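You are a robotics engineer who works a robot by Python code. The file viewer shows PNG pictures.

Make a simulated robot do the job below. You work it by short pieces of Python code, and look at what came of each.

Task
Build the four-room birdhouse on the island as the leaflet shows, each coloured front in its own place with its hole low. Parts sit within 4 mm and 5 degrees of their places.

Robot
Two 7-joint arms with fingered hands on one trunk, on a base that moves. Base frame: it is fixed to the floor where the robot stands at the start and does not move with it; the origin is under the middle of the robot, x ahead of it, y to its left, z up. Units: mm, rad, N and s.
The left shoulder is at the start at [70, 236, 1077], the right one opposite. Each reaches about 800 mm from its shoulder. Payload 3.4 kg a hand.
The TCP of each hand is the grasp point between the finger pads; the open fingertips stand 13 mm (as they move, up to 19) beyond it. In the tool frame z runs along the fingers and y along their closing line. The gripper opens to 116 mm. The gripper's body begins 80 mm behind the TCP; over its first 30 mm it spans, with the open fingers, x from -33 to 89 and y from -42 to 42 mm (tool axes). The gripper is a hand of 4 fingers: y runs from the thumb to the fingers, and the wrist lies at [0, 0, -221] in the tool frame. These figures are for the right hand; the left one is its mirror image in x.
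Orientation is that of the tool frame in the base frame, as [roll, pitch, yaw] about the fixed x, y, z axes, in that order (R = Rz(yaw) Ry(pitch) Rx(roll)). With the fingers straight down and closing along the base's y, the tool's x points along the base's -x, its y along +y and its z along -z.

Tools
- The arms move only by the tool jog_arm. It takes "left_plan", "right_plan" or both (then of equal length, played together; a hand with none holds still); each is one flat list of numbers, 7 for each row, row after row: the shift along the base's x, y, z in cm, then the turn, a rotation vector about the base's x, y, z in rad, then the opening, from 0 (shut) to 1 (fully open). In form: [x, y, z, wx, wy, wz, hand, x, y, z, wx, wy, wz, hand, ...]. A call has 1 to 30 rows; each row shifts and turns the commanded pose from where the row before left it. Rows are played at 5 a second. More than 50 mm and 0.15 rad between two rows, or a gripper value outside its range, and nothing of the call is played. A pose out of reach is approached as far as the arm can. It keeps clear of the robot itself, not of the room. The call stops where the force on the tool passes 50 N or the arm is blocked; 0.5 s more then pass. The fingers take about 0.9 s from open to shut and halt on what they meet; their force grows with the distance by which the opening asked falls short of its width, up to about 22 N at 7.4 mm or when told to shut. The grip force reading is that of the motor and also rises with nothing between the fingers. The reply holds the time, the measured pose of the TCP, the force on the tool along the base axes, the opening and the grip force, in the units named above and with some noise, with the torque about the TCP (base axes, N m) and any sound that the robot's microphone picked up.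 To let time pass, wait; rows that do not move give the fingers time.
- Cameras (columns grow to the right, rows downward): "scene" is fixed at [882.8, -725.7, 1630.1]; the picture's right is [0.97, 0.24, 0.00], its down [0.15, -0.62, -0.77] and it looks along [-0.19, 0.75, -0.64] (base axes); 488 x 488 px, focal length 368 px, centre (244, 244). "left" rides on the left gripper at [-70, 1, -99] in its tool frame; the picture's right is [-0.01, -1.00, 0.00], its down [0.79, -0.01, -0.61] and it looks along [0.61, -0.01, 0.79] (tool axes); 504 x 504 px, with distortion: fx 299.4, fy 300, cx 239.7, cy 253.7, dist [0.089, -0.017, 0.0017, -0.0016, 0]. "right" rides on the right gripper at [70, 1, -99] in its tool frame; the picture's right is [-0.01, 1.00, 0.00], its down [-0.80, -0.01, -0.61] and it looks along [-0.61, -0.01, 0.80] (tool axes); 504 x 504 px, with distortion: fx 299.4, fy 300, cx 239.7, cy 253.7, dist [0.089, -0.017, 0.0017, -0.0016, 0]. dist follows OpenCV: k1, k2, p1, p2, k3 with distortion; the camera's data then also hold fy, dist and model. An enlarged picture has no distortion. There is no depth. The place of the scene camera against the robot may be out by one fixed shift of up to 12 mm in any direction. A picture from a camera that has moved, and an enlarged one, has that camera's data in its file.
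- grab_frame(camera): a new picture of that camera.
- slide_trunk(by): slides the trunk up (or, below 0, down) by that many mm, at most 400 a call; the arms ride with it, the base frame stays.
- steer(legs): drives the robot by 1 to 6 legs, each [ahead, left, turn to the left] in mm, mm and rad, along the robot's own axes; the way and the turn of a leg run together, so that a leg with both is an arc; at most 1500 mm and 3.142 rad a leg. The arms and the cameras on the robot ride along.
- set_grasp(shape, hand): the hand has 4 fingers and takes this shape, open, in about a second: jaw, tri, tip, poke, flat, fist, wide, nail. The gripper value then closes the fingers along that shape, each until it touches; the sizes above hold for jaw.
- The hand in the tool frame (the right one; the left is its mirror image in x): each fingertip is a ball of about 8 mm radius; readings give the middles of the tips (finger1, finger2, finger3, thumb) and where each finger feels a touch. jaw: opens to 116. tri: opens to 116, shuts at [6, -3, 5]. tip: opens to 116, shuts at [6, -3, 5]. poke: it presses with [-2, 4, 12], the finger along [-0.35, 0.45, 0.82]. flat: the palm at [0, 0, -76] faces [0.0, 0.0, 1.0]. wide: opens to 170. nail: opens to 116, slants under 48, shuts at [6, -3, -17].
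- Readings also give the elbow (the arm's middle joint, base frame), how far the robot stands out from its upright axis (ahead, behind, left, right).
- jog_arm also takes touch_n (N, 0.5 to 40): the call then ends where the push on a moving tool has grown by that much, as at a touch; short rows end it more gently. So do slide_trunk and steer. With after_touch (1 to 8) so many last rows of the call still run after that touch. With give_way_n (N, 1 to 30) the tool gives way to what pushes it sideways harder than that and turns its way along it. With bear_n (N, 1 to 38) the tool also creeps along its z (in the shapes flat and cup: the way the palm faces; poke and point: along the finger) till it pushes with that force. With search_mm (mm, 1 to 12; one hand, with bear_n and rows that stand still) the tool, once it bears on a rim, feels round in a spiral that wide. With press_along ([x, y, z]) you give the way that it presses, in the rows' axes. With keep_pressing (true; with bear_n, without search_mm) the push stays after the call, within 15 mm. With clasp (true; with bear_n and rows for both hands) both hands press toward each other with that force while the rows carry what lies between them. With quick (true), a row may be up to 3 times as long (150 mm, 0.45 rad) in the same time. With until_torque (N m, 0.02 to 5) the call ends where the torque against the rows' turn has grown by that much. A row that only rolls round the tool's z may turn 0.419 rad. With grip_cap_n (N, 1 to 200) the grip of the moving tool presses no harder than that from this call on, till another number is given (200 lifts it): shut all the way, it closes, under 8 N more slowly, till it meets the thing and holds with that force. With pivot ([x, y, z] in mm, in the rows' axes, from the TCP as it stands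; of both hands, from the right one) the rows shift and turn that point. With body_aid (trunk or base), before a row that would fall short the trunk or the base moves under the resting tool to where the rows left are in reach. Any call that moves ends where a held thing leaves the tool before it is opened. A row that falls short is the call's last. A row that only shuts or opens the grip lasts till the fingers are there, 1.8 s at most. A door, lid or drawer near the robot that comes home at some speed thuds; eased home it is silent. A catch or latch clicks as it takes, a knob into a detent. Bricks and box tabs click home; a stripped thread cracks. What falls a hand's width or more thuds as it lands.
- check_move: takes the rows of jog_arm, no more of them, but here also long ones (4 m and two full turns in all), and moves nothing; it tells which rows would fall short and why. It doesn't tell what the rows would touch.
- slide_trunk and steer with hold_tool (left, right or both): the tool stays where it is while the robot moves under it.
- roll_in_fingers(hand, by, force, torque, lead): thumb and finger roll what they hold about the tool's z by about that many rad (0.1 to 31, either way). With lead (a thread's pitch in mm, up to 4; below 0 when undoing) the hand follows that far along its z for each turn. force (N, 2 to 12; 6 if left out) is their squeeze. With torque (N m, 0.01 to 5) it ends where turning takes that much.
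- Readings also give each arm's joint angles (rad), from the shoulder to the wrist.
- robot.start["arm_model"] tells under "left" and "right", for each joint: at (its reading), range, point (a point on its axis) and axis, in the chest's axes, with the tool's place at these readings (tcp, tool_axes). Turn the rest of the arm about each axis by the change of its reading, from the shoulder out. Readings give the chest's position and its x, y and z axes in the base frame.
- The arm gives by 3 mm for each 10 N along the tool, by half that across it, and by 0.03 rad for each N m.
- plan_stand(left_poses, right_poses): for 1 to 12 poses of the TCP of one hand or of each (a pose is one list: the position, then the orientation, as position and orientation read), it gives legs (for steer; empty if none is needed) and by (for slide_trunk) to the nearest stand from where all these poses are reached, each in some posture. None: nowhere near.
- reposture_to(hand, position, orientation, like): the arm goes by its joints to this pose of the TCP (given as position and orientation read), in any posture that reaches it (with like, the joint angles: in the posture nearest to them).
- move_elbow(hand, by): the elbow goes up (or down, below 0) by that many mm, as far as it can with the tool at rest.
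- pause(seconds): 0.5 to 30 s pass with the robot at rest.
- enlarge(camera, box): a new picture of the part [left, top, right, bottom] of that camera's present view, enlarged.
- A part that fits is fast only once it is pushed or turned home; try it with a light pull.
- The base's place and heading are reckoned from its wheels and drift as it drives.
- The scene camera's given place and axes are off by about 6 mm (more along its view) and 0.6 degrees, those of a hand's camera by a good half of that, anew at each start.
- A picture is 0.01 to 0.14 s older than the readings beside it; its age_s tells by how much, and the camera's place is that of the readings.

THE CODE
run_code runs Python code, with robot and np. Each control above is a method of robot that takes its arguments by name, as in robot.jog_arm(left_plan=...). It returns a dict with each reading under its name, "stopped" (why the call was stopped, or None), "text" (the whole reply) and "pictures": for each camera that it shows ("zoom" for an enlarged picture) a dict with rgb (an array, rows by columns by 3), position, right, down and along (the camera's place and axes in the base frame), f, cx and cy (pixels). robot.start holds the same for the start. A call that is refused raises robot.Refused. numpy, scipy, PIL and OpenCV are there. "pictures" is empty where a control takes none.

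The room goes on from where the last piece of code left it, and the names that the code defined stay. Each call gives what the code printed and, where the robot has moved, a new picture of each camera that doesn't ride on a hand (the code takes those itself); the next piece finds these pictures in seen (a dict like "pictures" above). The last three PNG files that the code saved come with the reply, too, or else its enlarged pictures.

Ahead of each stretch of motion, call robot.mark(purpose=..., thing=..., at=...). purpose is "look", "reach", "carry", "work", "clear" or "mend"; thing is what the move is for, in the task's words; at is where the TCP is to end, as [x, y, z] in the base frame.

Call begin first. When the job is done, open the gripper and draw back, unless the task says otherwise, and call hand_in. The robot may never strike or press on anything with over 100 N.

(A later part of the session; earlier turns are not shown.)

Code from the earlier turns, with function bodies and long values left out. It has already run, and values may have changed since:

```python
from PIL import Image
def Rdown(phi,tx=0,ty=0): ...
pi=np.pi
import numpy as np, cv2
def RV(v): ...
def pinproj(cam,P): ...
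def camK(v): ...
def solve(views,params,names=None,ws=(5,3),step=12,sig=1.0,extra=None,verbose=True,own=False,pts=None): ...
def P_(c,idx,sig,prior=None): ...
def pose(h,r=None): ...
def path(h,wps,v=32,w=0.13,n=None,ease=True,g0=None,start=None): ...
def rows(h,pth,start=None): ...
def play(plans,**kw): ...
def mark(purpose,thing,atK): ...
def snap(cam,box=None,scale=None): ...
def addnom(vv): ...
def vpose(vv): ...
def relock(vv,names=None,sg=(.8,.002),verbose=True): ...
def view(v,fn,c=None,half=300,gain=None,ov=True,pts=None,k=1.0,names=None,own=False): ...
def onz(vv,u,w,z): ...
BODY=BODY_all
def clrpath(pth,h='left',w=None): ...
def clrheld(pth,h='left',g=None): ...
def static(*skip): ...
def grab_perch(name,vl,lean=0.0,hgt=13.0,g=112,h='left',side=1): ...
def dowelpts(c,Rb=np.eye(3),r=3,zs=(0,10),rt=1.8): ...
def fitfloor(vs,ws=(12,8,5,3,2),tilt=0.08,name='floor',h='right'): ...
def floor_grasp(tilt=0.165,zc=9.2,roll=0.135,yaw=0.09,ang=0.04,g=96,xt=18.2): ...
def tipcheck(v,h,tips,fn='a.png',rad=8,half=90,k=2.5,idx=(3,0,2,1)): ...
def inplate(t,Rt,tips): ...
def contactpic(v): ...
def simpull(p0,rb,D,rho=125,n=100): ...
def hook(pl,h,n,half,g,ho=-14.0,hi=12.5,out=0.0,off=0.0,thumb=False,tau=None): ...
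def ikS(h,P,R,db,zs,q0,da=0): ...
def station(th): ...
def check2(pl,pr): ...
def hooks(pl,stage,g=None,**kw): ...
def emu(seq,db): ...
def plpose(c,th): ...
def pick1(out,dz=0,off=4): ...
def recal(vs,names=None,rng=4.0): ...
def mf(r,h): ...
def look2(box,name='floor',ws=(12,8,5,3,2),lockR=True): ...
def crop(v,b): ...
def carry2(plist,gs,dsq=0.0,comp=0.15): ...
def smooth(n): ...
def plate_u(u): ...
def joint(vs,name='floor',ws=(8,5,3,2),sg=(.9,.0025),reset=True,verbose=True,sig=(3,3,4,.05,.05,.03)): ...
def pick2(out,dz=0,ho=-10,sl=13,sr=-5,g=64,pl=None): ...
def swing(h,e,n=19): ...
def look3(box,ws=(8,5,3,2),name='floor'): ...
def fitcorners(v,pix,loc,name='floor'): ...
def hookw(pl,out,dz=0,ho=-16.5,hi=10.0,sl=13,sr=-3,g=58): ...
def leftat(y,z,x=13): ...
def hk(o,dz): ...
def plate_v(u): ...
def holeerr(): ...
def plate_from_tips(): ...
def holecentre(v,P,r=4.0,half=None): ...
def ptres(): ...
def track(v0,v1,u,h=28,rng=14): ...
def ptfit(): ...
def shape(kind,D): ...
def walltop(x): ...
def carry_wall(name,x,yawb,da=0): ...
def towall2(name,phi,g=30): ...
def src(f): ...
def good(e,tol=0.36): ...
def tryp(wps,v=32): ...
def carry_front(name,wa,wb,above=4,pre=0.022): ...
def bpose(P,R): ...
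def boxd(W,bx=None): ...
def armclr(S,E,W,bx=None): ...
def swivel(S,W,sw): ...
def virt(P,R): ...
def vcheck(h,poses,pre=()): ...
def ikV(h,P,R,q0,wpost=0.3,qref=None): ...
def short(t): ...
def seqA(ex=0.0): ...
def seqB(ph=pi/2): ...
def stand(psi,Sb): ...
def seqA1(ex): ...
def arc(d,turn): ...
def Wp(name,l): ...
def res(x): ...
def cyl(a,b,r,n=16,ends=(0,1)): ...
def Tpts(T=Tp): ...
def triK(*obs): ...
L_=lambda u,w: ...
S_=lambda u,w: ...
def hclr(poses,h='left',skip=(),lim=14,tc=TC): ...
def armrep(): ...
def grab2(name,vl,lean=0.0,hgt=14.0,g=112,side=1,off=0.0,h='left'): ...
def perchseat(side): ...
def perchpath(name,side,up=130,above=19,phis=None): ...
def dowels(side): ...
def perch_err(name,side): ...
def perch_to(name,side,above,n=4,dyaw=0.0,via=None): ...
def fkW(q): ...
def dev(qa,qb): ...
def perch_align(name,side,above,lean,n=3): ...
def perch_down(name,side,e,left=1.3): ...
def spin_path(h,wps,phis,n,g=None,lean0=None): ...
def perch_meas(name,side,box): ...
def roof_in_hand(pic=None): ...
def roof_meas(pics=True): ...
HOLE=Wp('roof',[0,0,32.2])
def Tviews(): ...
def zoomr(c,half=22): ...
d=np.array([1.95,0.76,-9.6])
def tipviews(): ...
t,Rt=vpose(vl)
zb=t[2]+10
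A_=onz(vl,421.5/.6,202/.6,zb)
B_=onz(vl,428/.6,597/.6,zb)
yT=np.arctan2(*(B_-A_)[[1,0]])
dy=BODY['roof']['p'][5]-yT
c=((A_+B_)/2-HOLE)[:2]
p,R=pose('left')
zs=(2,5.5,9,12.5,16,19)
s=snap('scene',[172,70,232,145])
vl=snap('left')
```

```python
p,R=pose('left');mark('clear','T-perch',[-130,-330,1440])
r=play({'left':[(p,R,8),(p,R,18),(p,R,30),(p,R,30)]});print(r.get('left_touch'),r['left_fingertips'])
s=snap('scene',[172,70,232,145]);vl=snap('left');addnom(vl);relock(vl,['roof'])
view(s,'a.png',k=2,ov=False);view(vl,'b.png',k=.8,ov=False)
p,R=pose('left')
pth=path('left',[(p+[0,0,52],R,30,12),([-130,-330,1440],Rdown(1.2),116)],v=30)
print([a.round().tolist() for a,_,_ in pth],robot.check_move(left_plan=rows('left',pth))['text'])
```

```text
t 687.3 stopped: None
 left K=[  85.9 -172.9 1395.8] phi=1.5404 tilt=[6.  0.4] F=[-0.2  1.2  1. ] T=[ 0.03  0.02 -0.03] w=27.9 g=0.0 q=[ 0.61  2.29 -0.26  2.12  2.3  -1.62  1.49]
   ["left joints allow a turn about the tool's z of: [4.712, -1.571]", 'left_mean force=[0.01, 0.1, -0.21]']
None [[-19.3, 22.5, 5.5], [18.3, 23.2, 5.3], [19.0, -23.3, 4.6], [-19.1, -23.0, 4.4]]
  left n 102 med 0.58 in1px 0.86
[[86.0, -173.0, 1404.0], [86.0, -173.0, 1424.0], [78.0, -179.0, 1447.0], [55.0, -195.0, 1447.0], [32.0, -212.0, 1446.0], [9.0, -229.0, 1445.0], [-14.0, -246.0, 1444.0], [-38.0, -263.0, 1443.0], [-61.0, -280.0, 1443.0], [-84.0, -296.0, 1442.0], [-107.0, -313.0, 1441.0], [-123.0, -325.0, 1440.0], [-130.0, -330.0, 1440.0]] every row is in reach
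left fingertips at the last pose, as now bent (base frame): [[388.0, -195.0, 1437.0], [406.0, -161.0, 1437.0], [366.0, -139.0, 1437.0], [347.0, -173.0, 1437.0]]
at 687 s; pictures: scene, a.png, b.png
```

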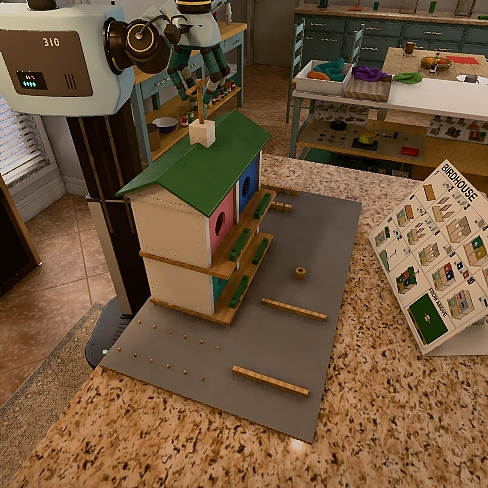

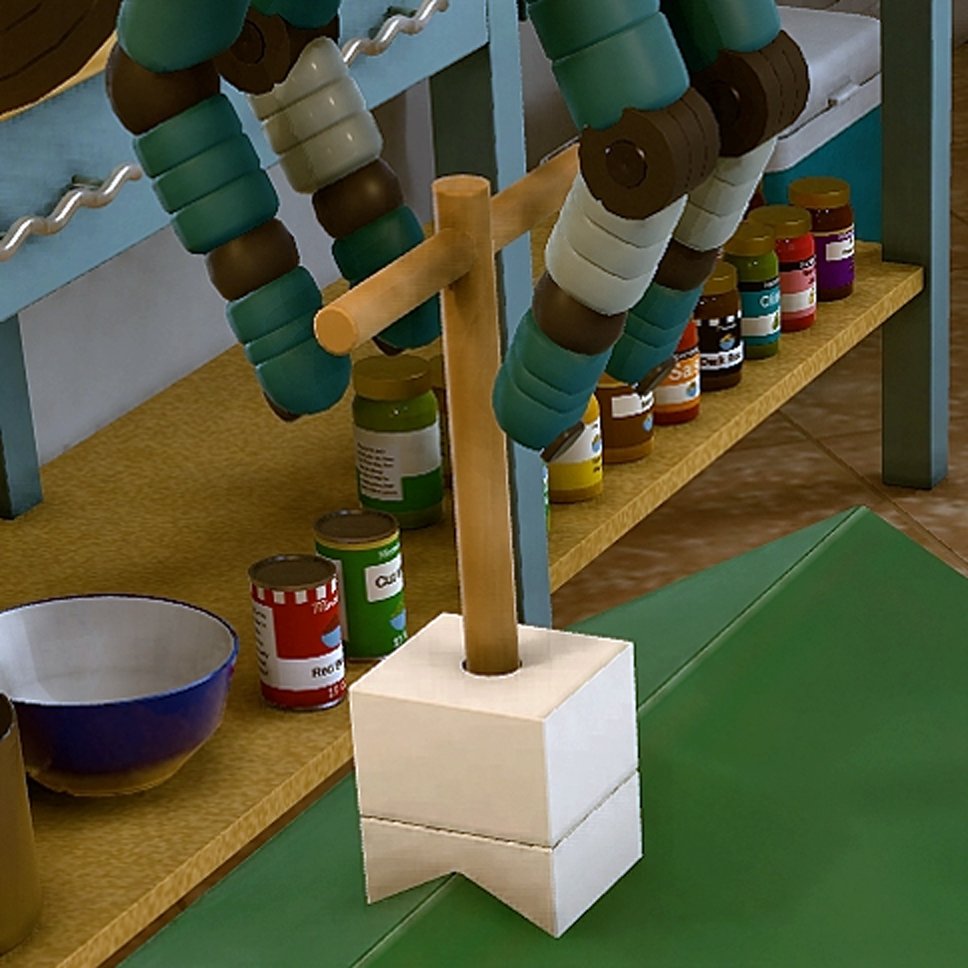

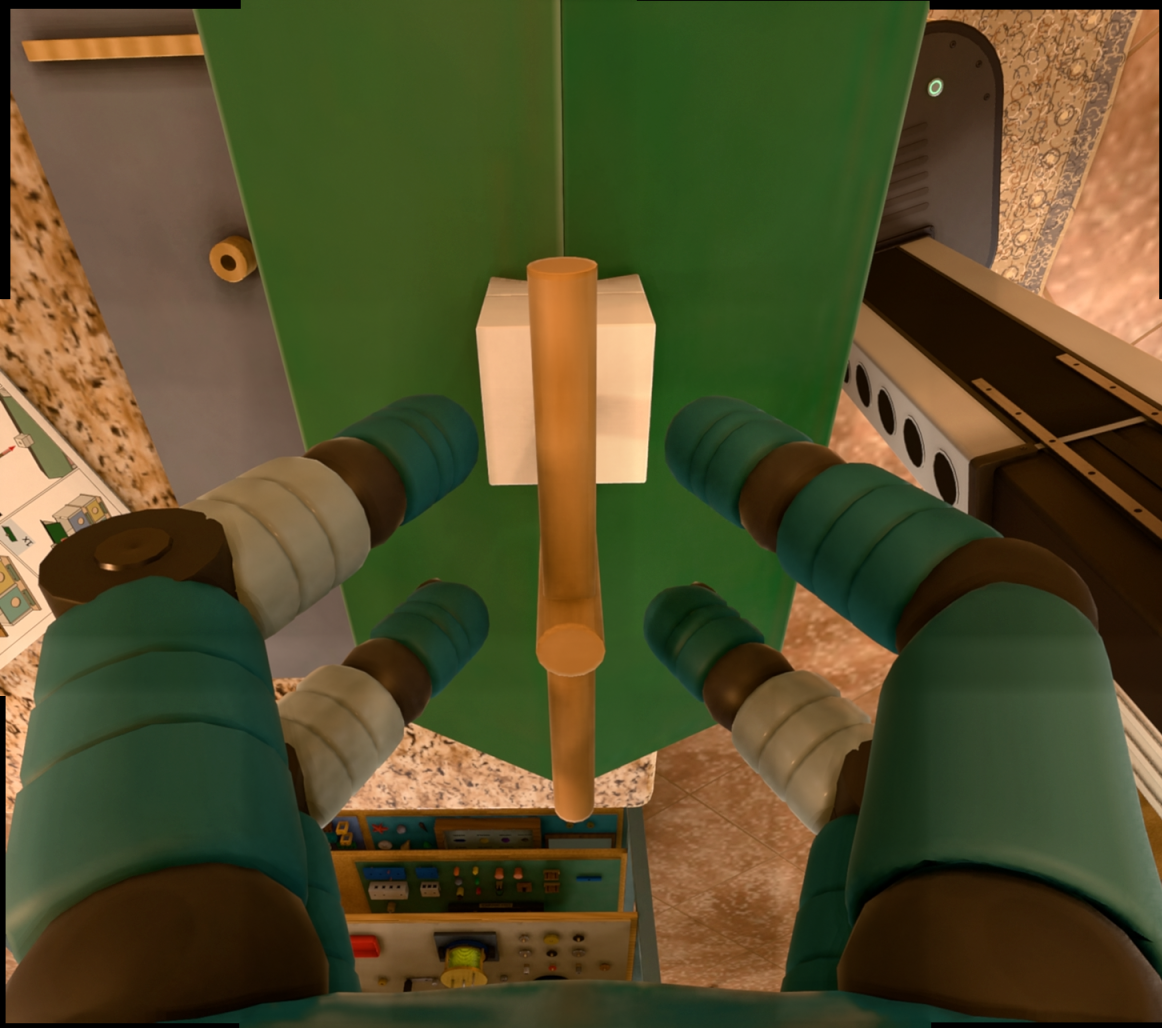

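```python
top=triK((s,461/2,184/2),(vl,571/.8,649/.8));ne=triK((s,332/2,330/2),(vl,562.5/.8,265/.8));fe=onz(vl,574/.8,806/.8,ne[0][2])
print('top',top,top[0]-HOLE,'near end',ne,'far',fe,'yaw',np.arctan2(*(fe-ne[0])[[1,0]]))
p,R=pose('left')
pth=path('left',[(p+[0,0,58],R,30,10),([-130,-330,1445],Rdown(1.2),116)],v=28)
assert robot.check_move(left_plan=rows('left',pth))['text'].startswith('every')
r=play({'left':pth});armrep()
s=snap('scene',[105,60,300,335]);vr=snap('right');addnom(vr);relock(vr,names=['base','floor','w1','w2','w3','w4','w5','w6','b1','b2','b3','b4'],verbose=False)
view(s,'a.png',k=1,ov=False);view(vr,'b.png',k=.9,ov=False)
```

```text
top (array([  85.13, -174.74, 1417.68]), [0.2, 0.2]) [ 0.08  0.19 85.19] near end (array([  85.46, -225.3 , 1407.99]), [0.0, 0.0]) far [  84.66 -123.86 1407.99] yaw 1.5786017589124475
t 691.4 stopped: None
 left K=[-129.2 -332.1 1443.6] phi=1.1984 tilt=[-1.1  5.4] F=[-0.2 -0.4  0.2] T=[-0.01 -0.   -0.02] w=115.7 g=0.0 q=[-0.52  2.48  1.11  1.82  2.4  -1.65  1.9 ]
   ["left joints allow a turn about the tool's z of: [5.061, -1.222]"]
  S [-129.   -9. 1426.] E [  49.  -86. 1622.] W [-128. -332. 1665.] clear [141. 266.]
at 691 s; pictures: scene, a.png, b.png
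```

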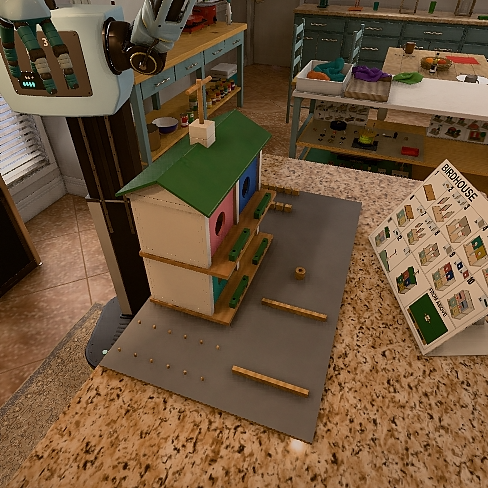

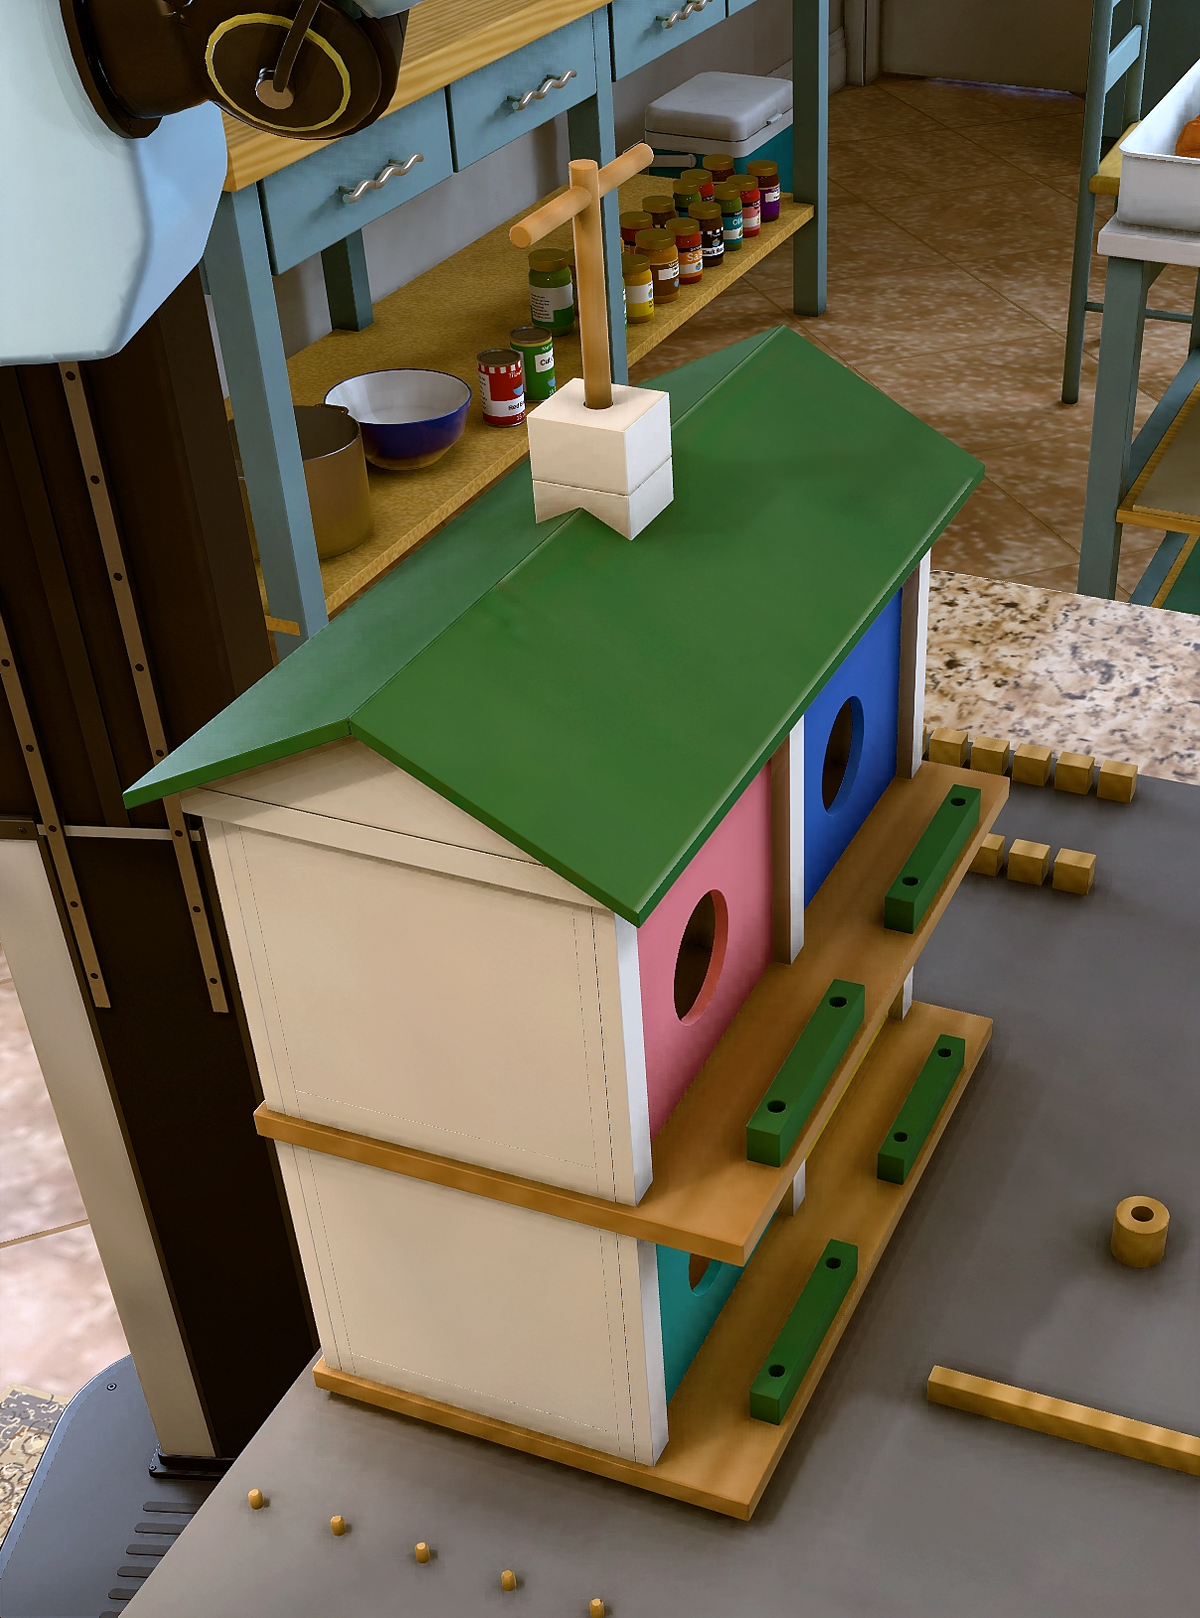

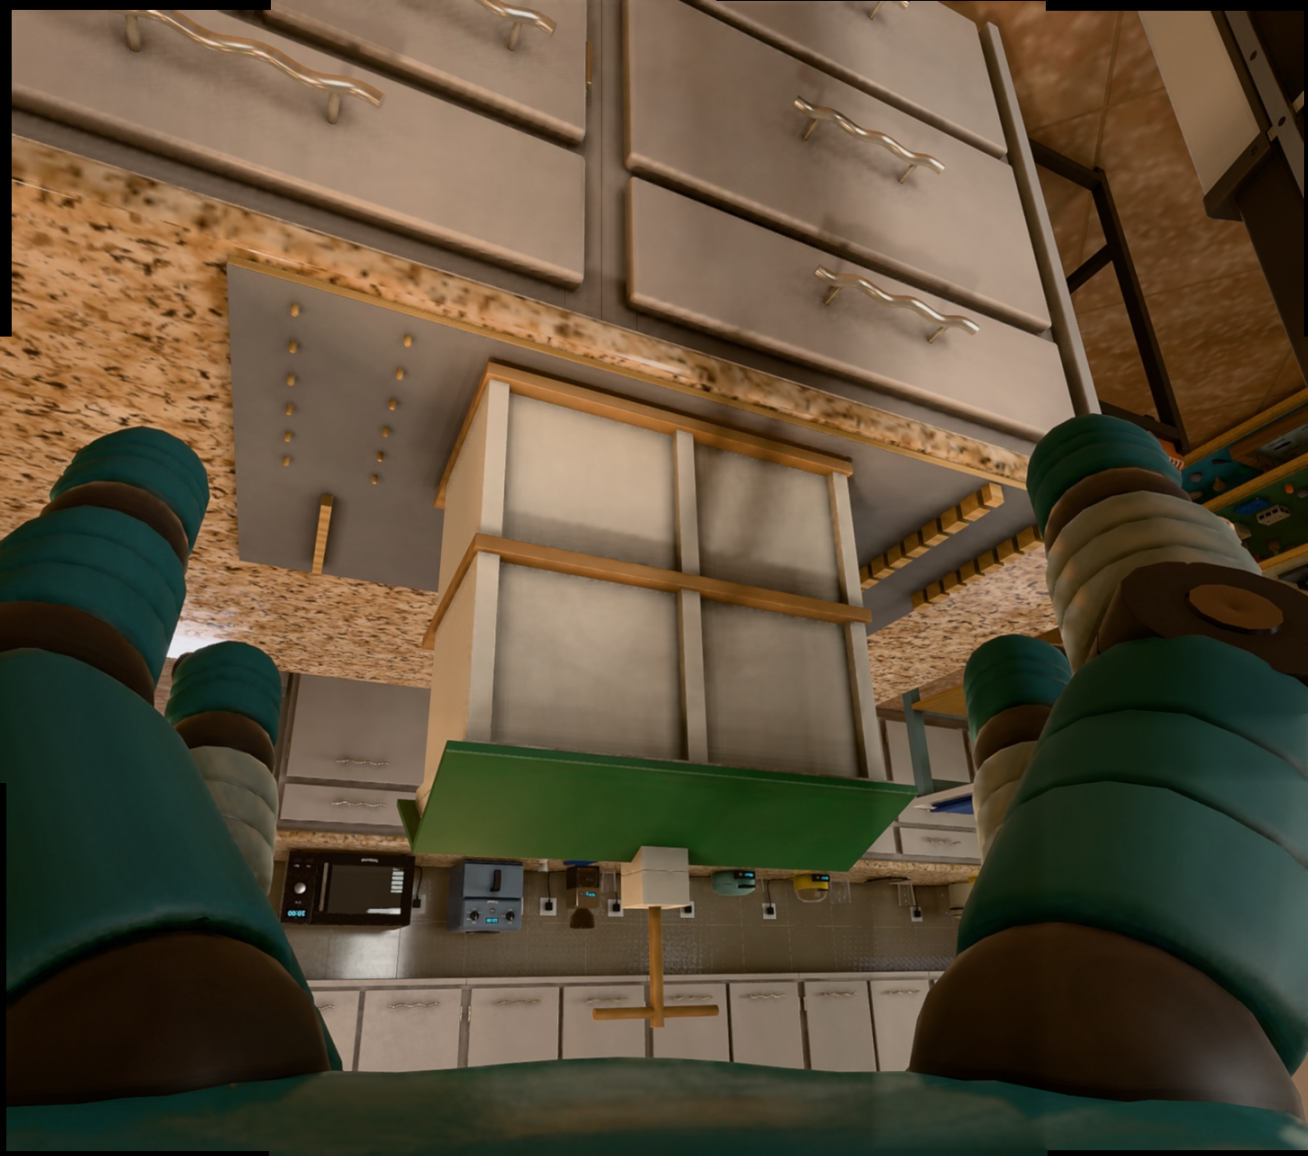

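```python
NOM={'floor':[105,-175,1097.7],'roof':[85,-175,1300.6],'w1':[85,-338.3,1237.7],'w2':[85,-175,1237.7],'w3':[85,-11.7,1237.7],'w4':[85,-338.3,1085.7],'w5':[85,-175,1085.7],'w6':[85,-11.7,1085.7],
     'c1':[200,-256.7,963.4],'c2':[200,-93.3,963.4],'c3':[200,-256.7,1115.3],'c4':[200,-93.3,1115.3]}
vl=snap('left');addnom(vl);relock(vl,verbose=False)
for n,q_ in NOM.items():
    b=BODY[n]['p'];solve([s,vr,vl],P_(b,(0,1,2,5),[1,1,.7,.01]),names=[n],ws=(4,3,2),step=7,verbose=False)
    print(n,(np.array(b[:3])-q_).round(1),'yaw deg',round(np.degrees((b[5]+pi/4)%(pi/2)-pi/4),2))
th=np.linspace(0,2*pi,20,endpoint=False)
pts=np.vstack([[[156.3,bb+23*np.cos(t),z0+54+23*np.sin(t)] for t in th] for bb,z0 in ((-256,945.7),(-256,1097.7),(-93,1097.7))])
T2=dict(c=np.array([85.1,-174.8]),top=1417.6,zc=1408.2,rc=4,rr=5,L=50,yaw=pi/2,rs=5,zs=1333)
view(s,'a.png',k=1,pts=np.vstack([pts,Tpts(T2)[:64:4]]));view(vl,'b.png',k=.7)
```

```text
floor [-0.1  0.3 -0.1] yaw deg 0.25
roof [ 0.1  0.  -0.3] yaw deg -0.03
w1 [ 0.3  0.3 -0.3] yaw deg 0.65
w2 [-0.5 -0.6  0.4] yaw deg 0.56
w3 [-0.7 -0.3  0.3] yaw deg 0.75
w4 [ 0.1  0.4 -0.4] yaw deg 0.14
w5 [0.2 0.4 0.2] yaw deg 0.26
w6 [-0.2  0.2  0.3] yaw deg 0.17
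c1 [ 0.1 -0.2  0.5] yaw deg -0.04
c2 [0.6 0.1 0. ] yaw deg 0.11
c3 [ 0.4  0.8 -0.5] yaw deg 0.57
c4 [-0.1  0.6 -0.2] yaw deg 0.13
at 691 s; pictures: a.png, b.png
```

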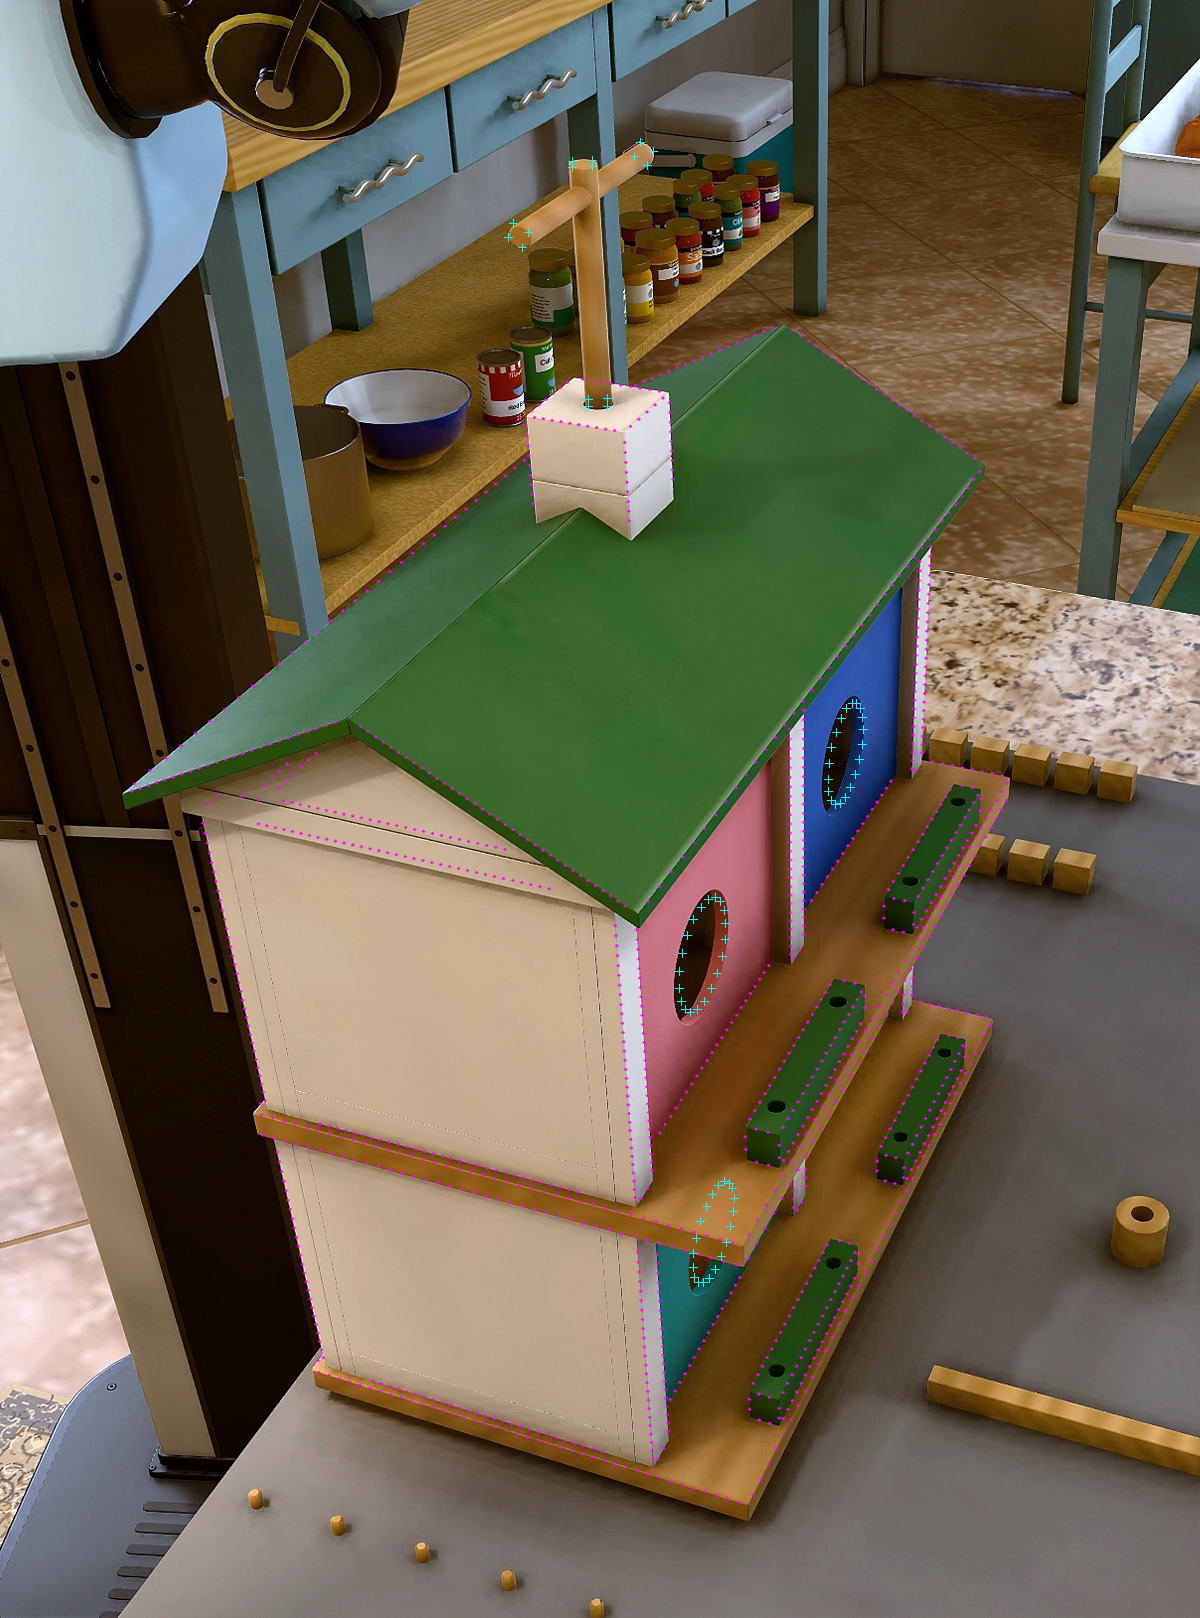

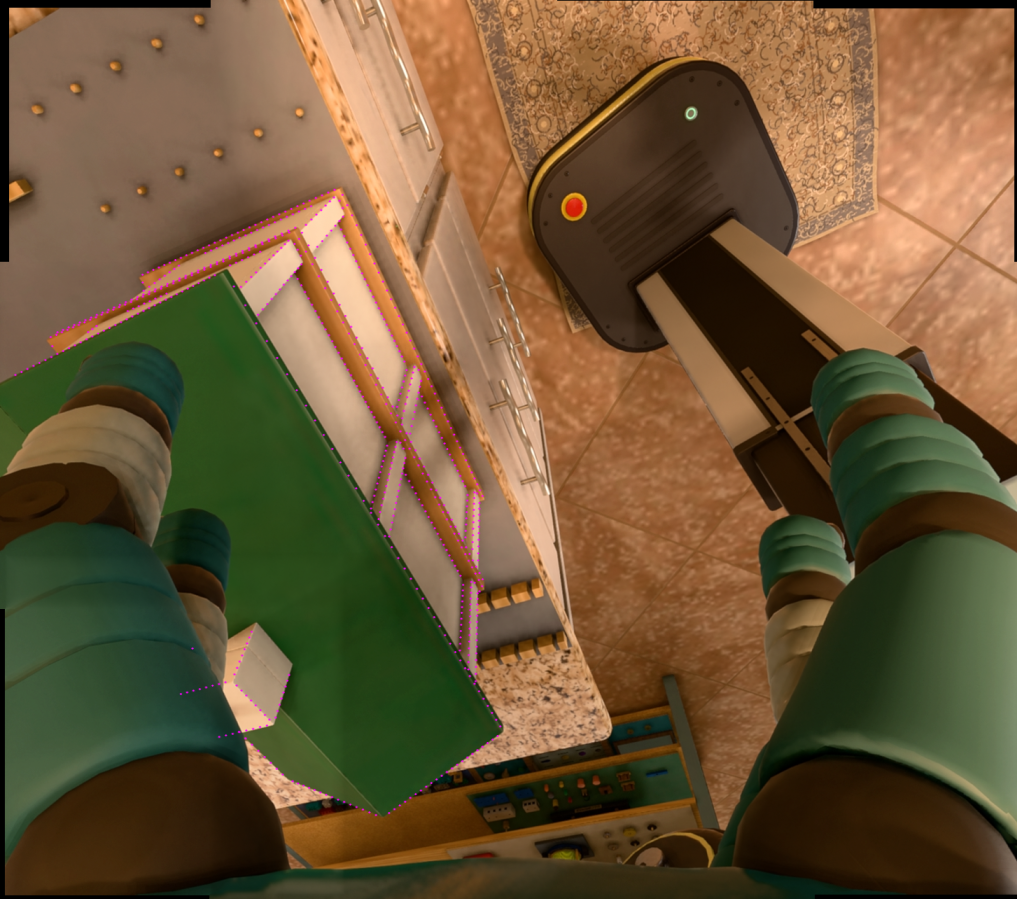

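Request:
hand_in()

```text
Handed in.
```

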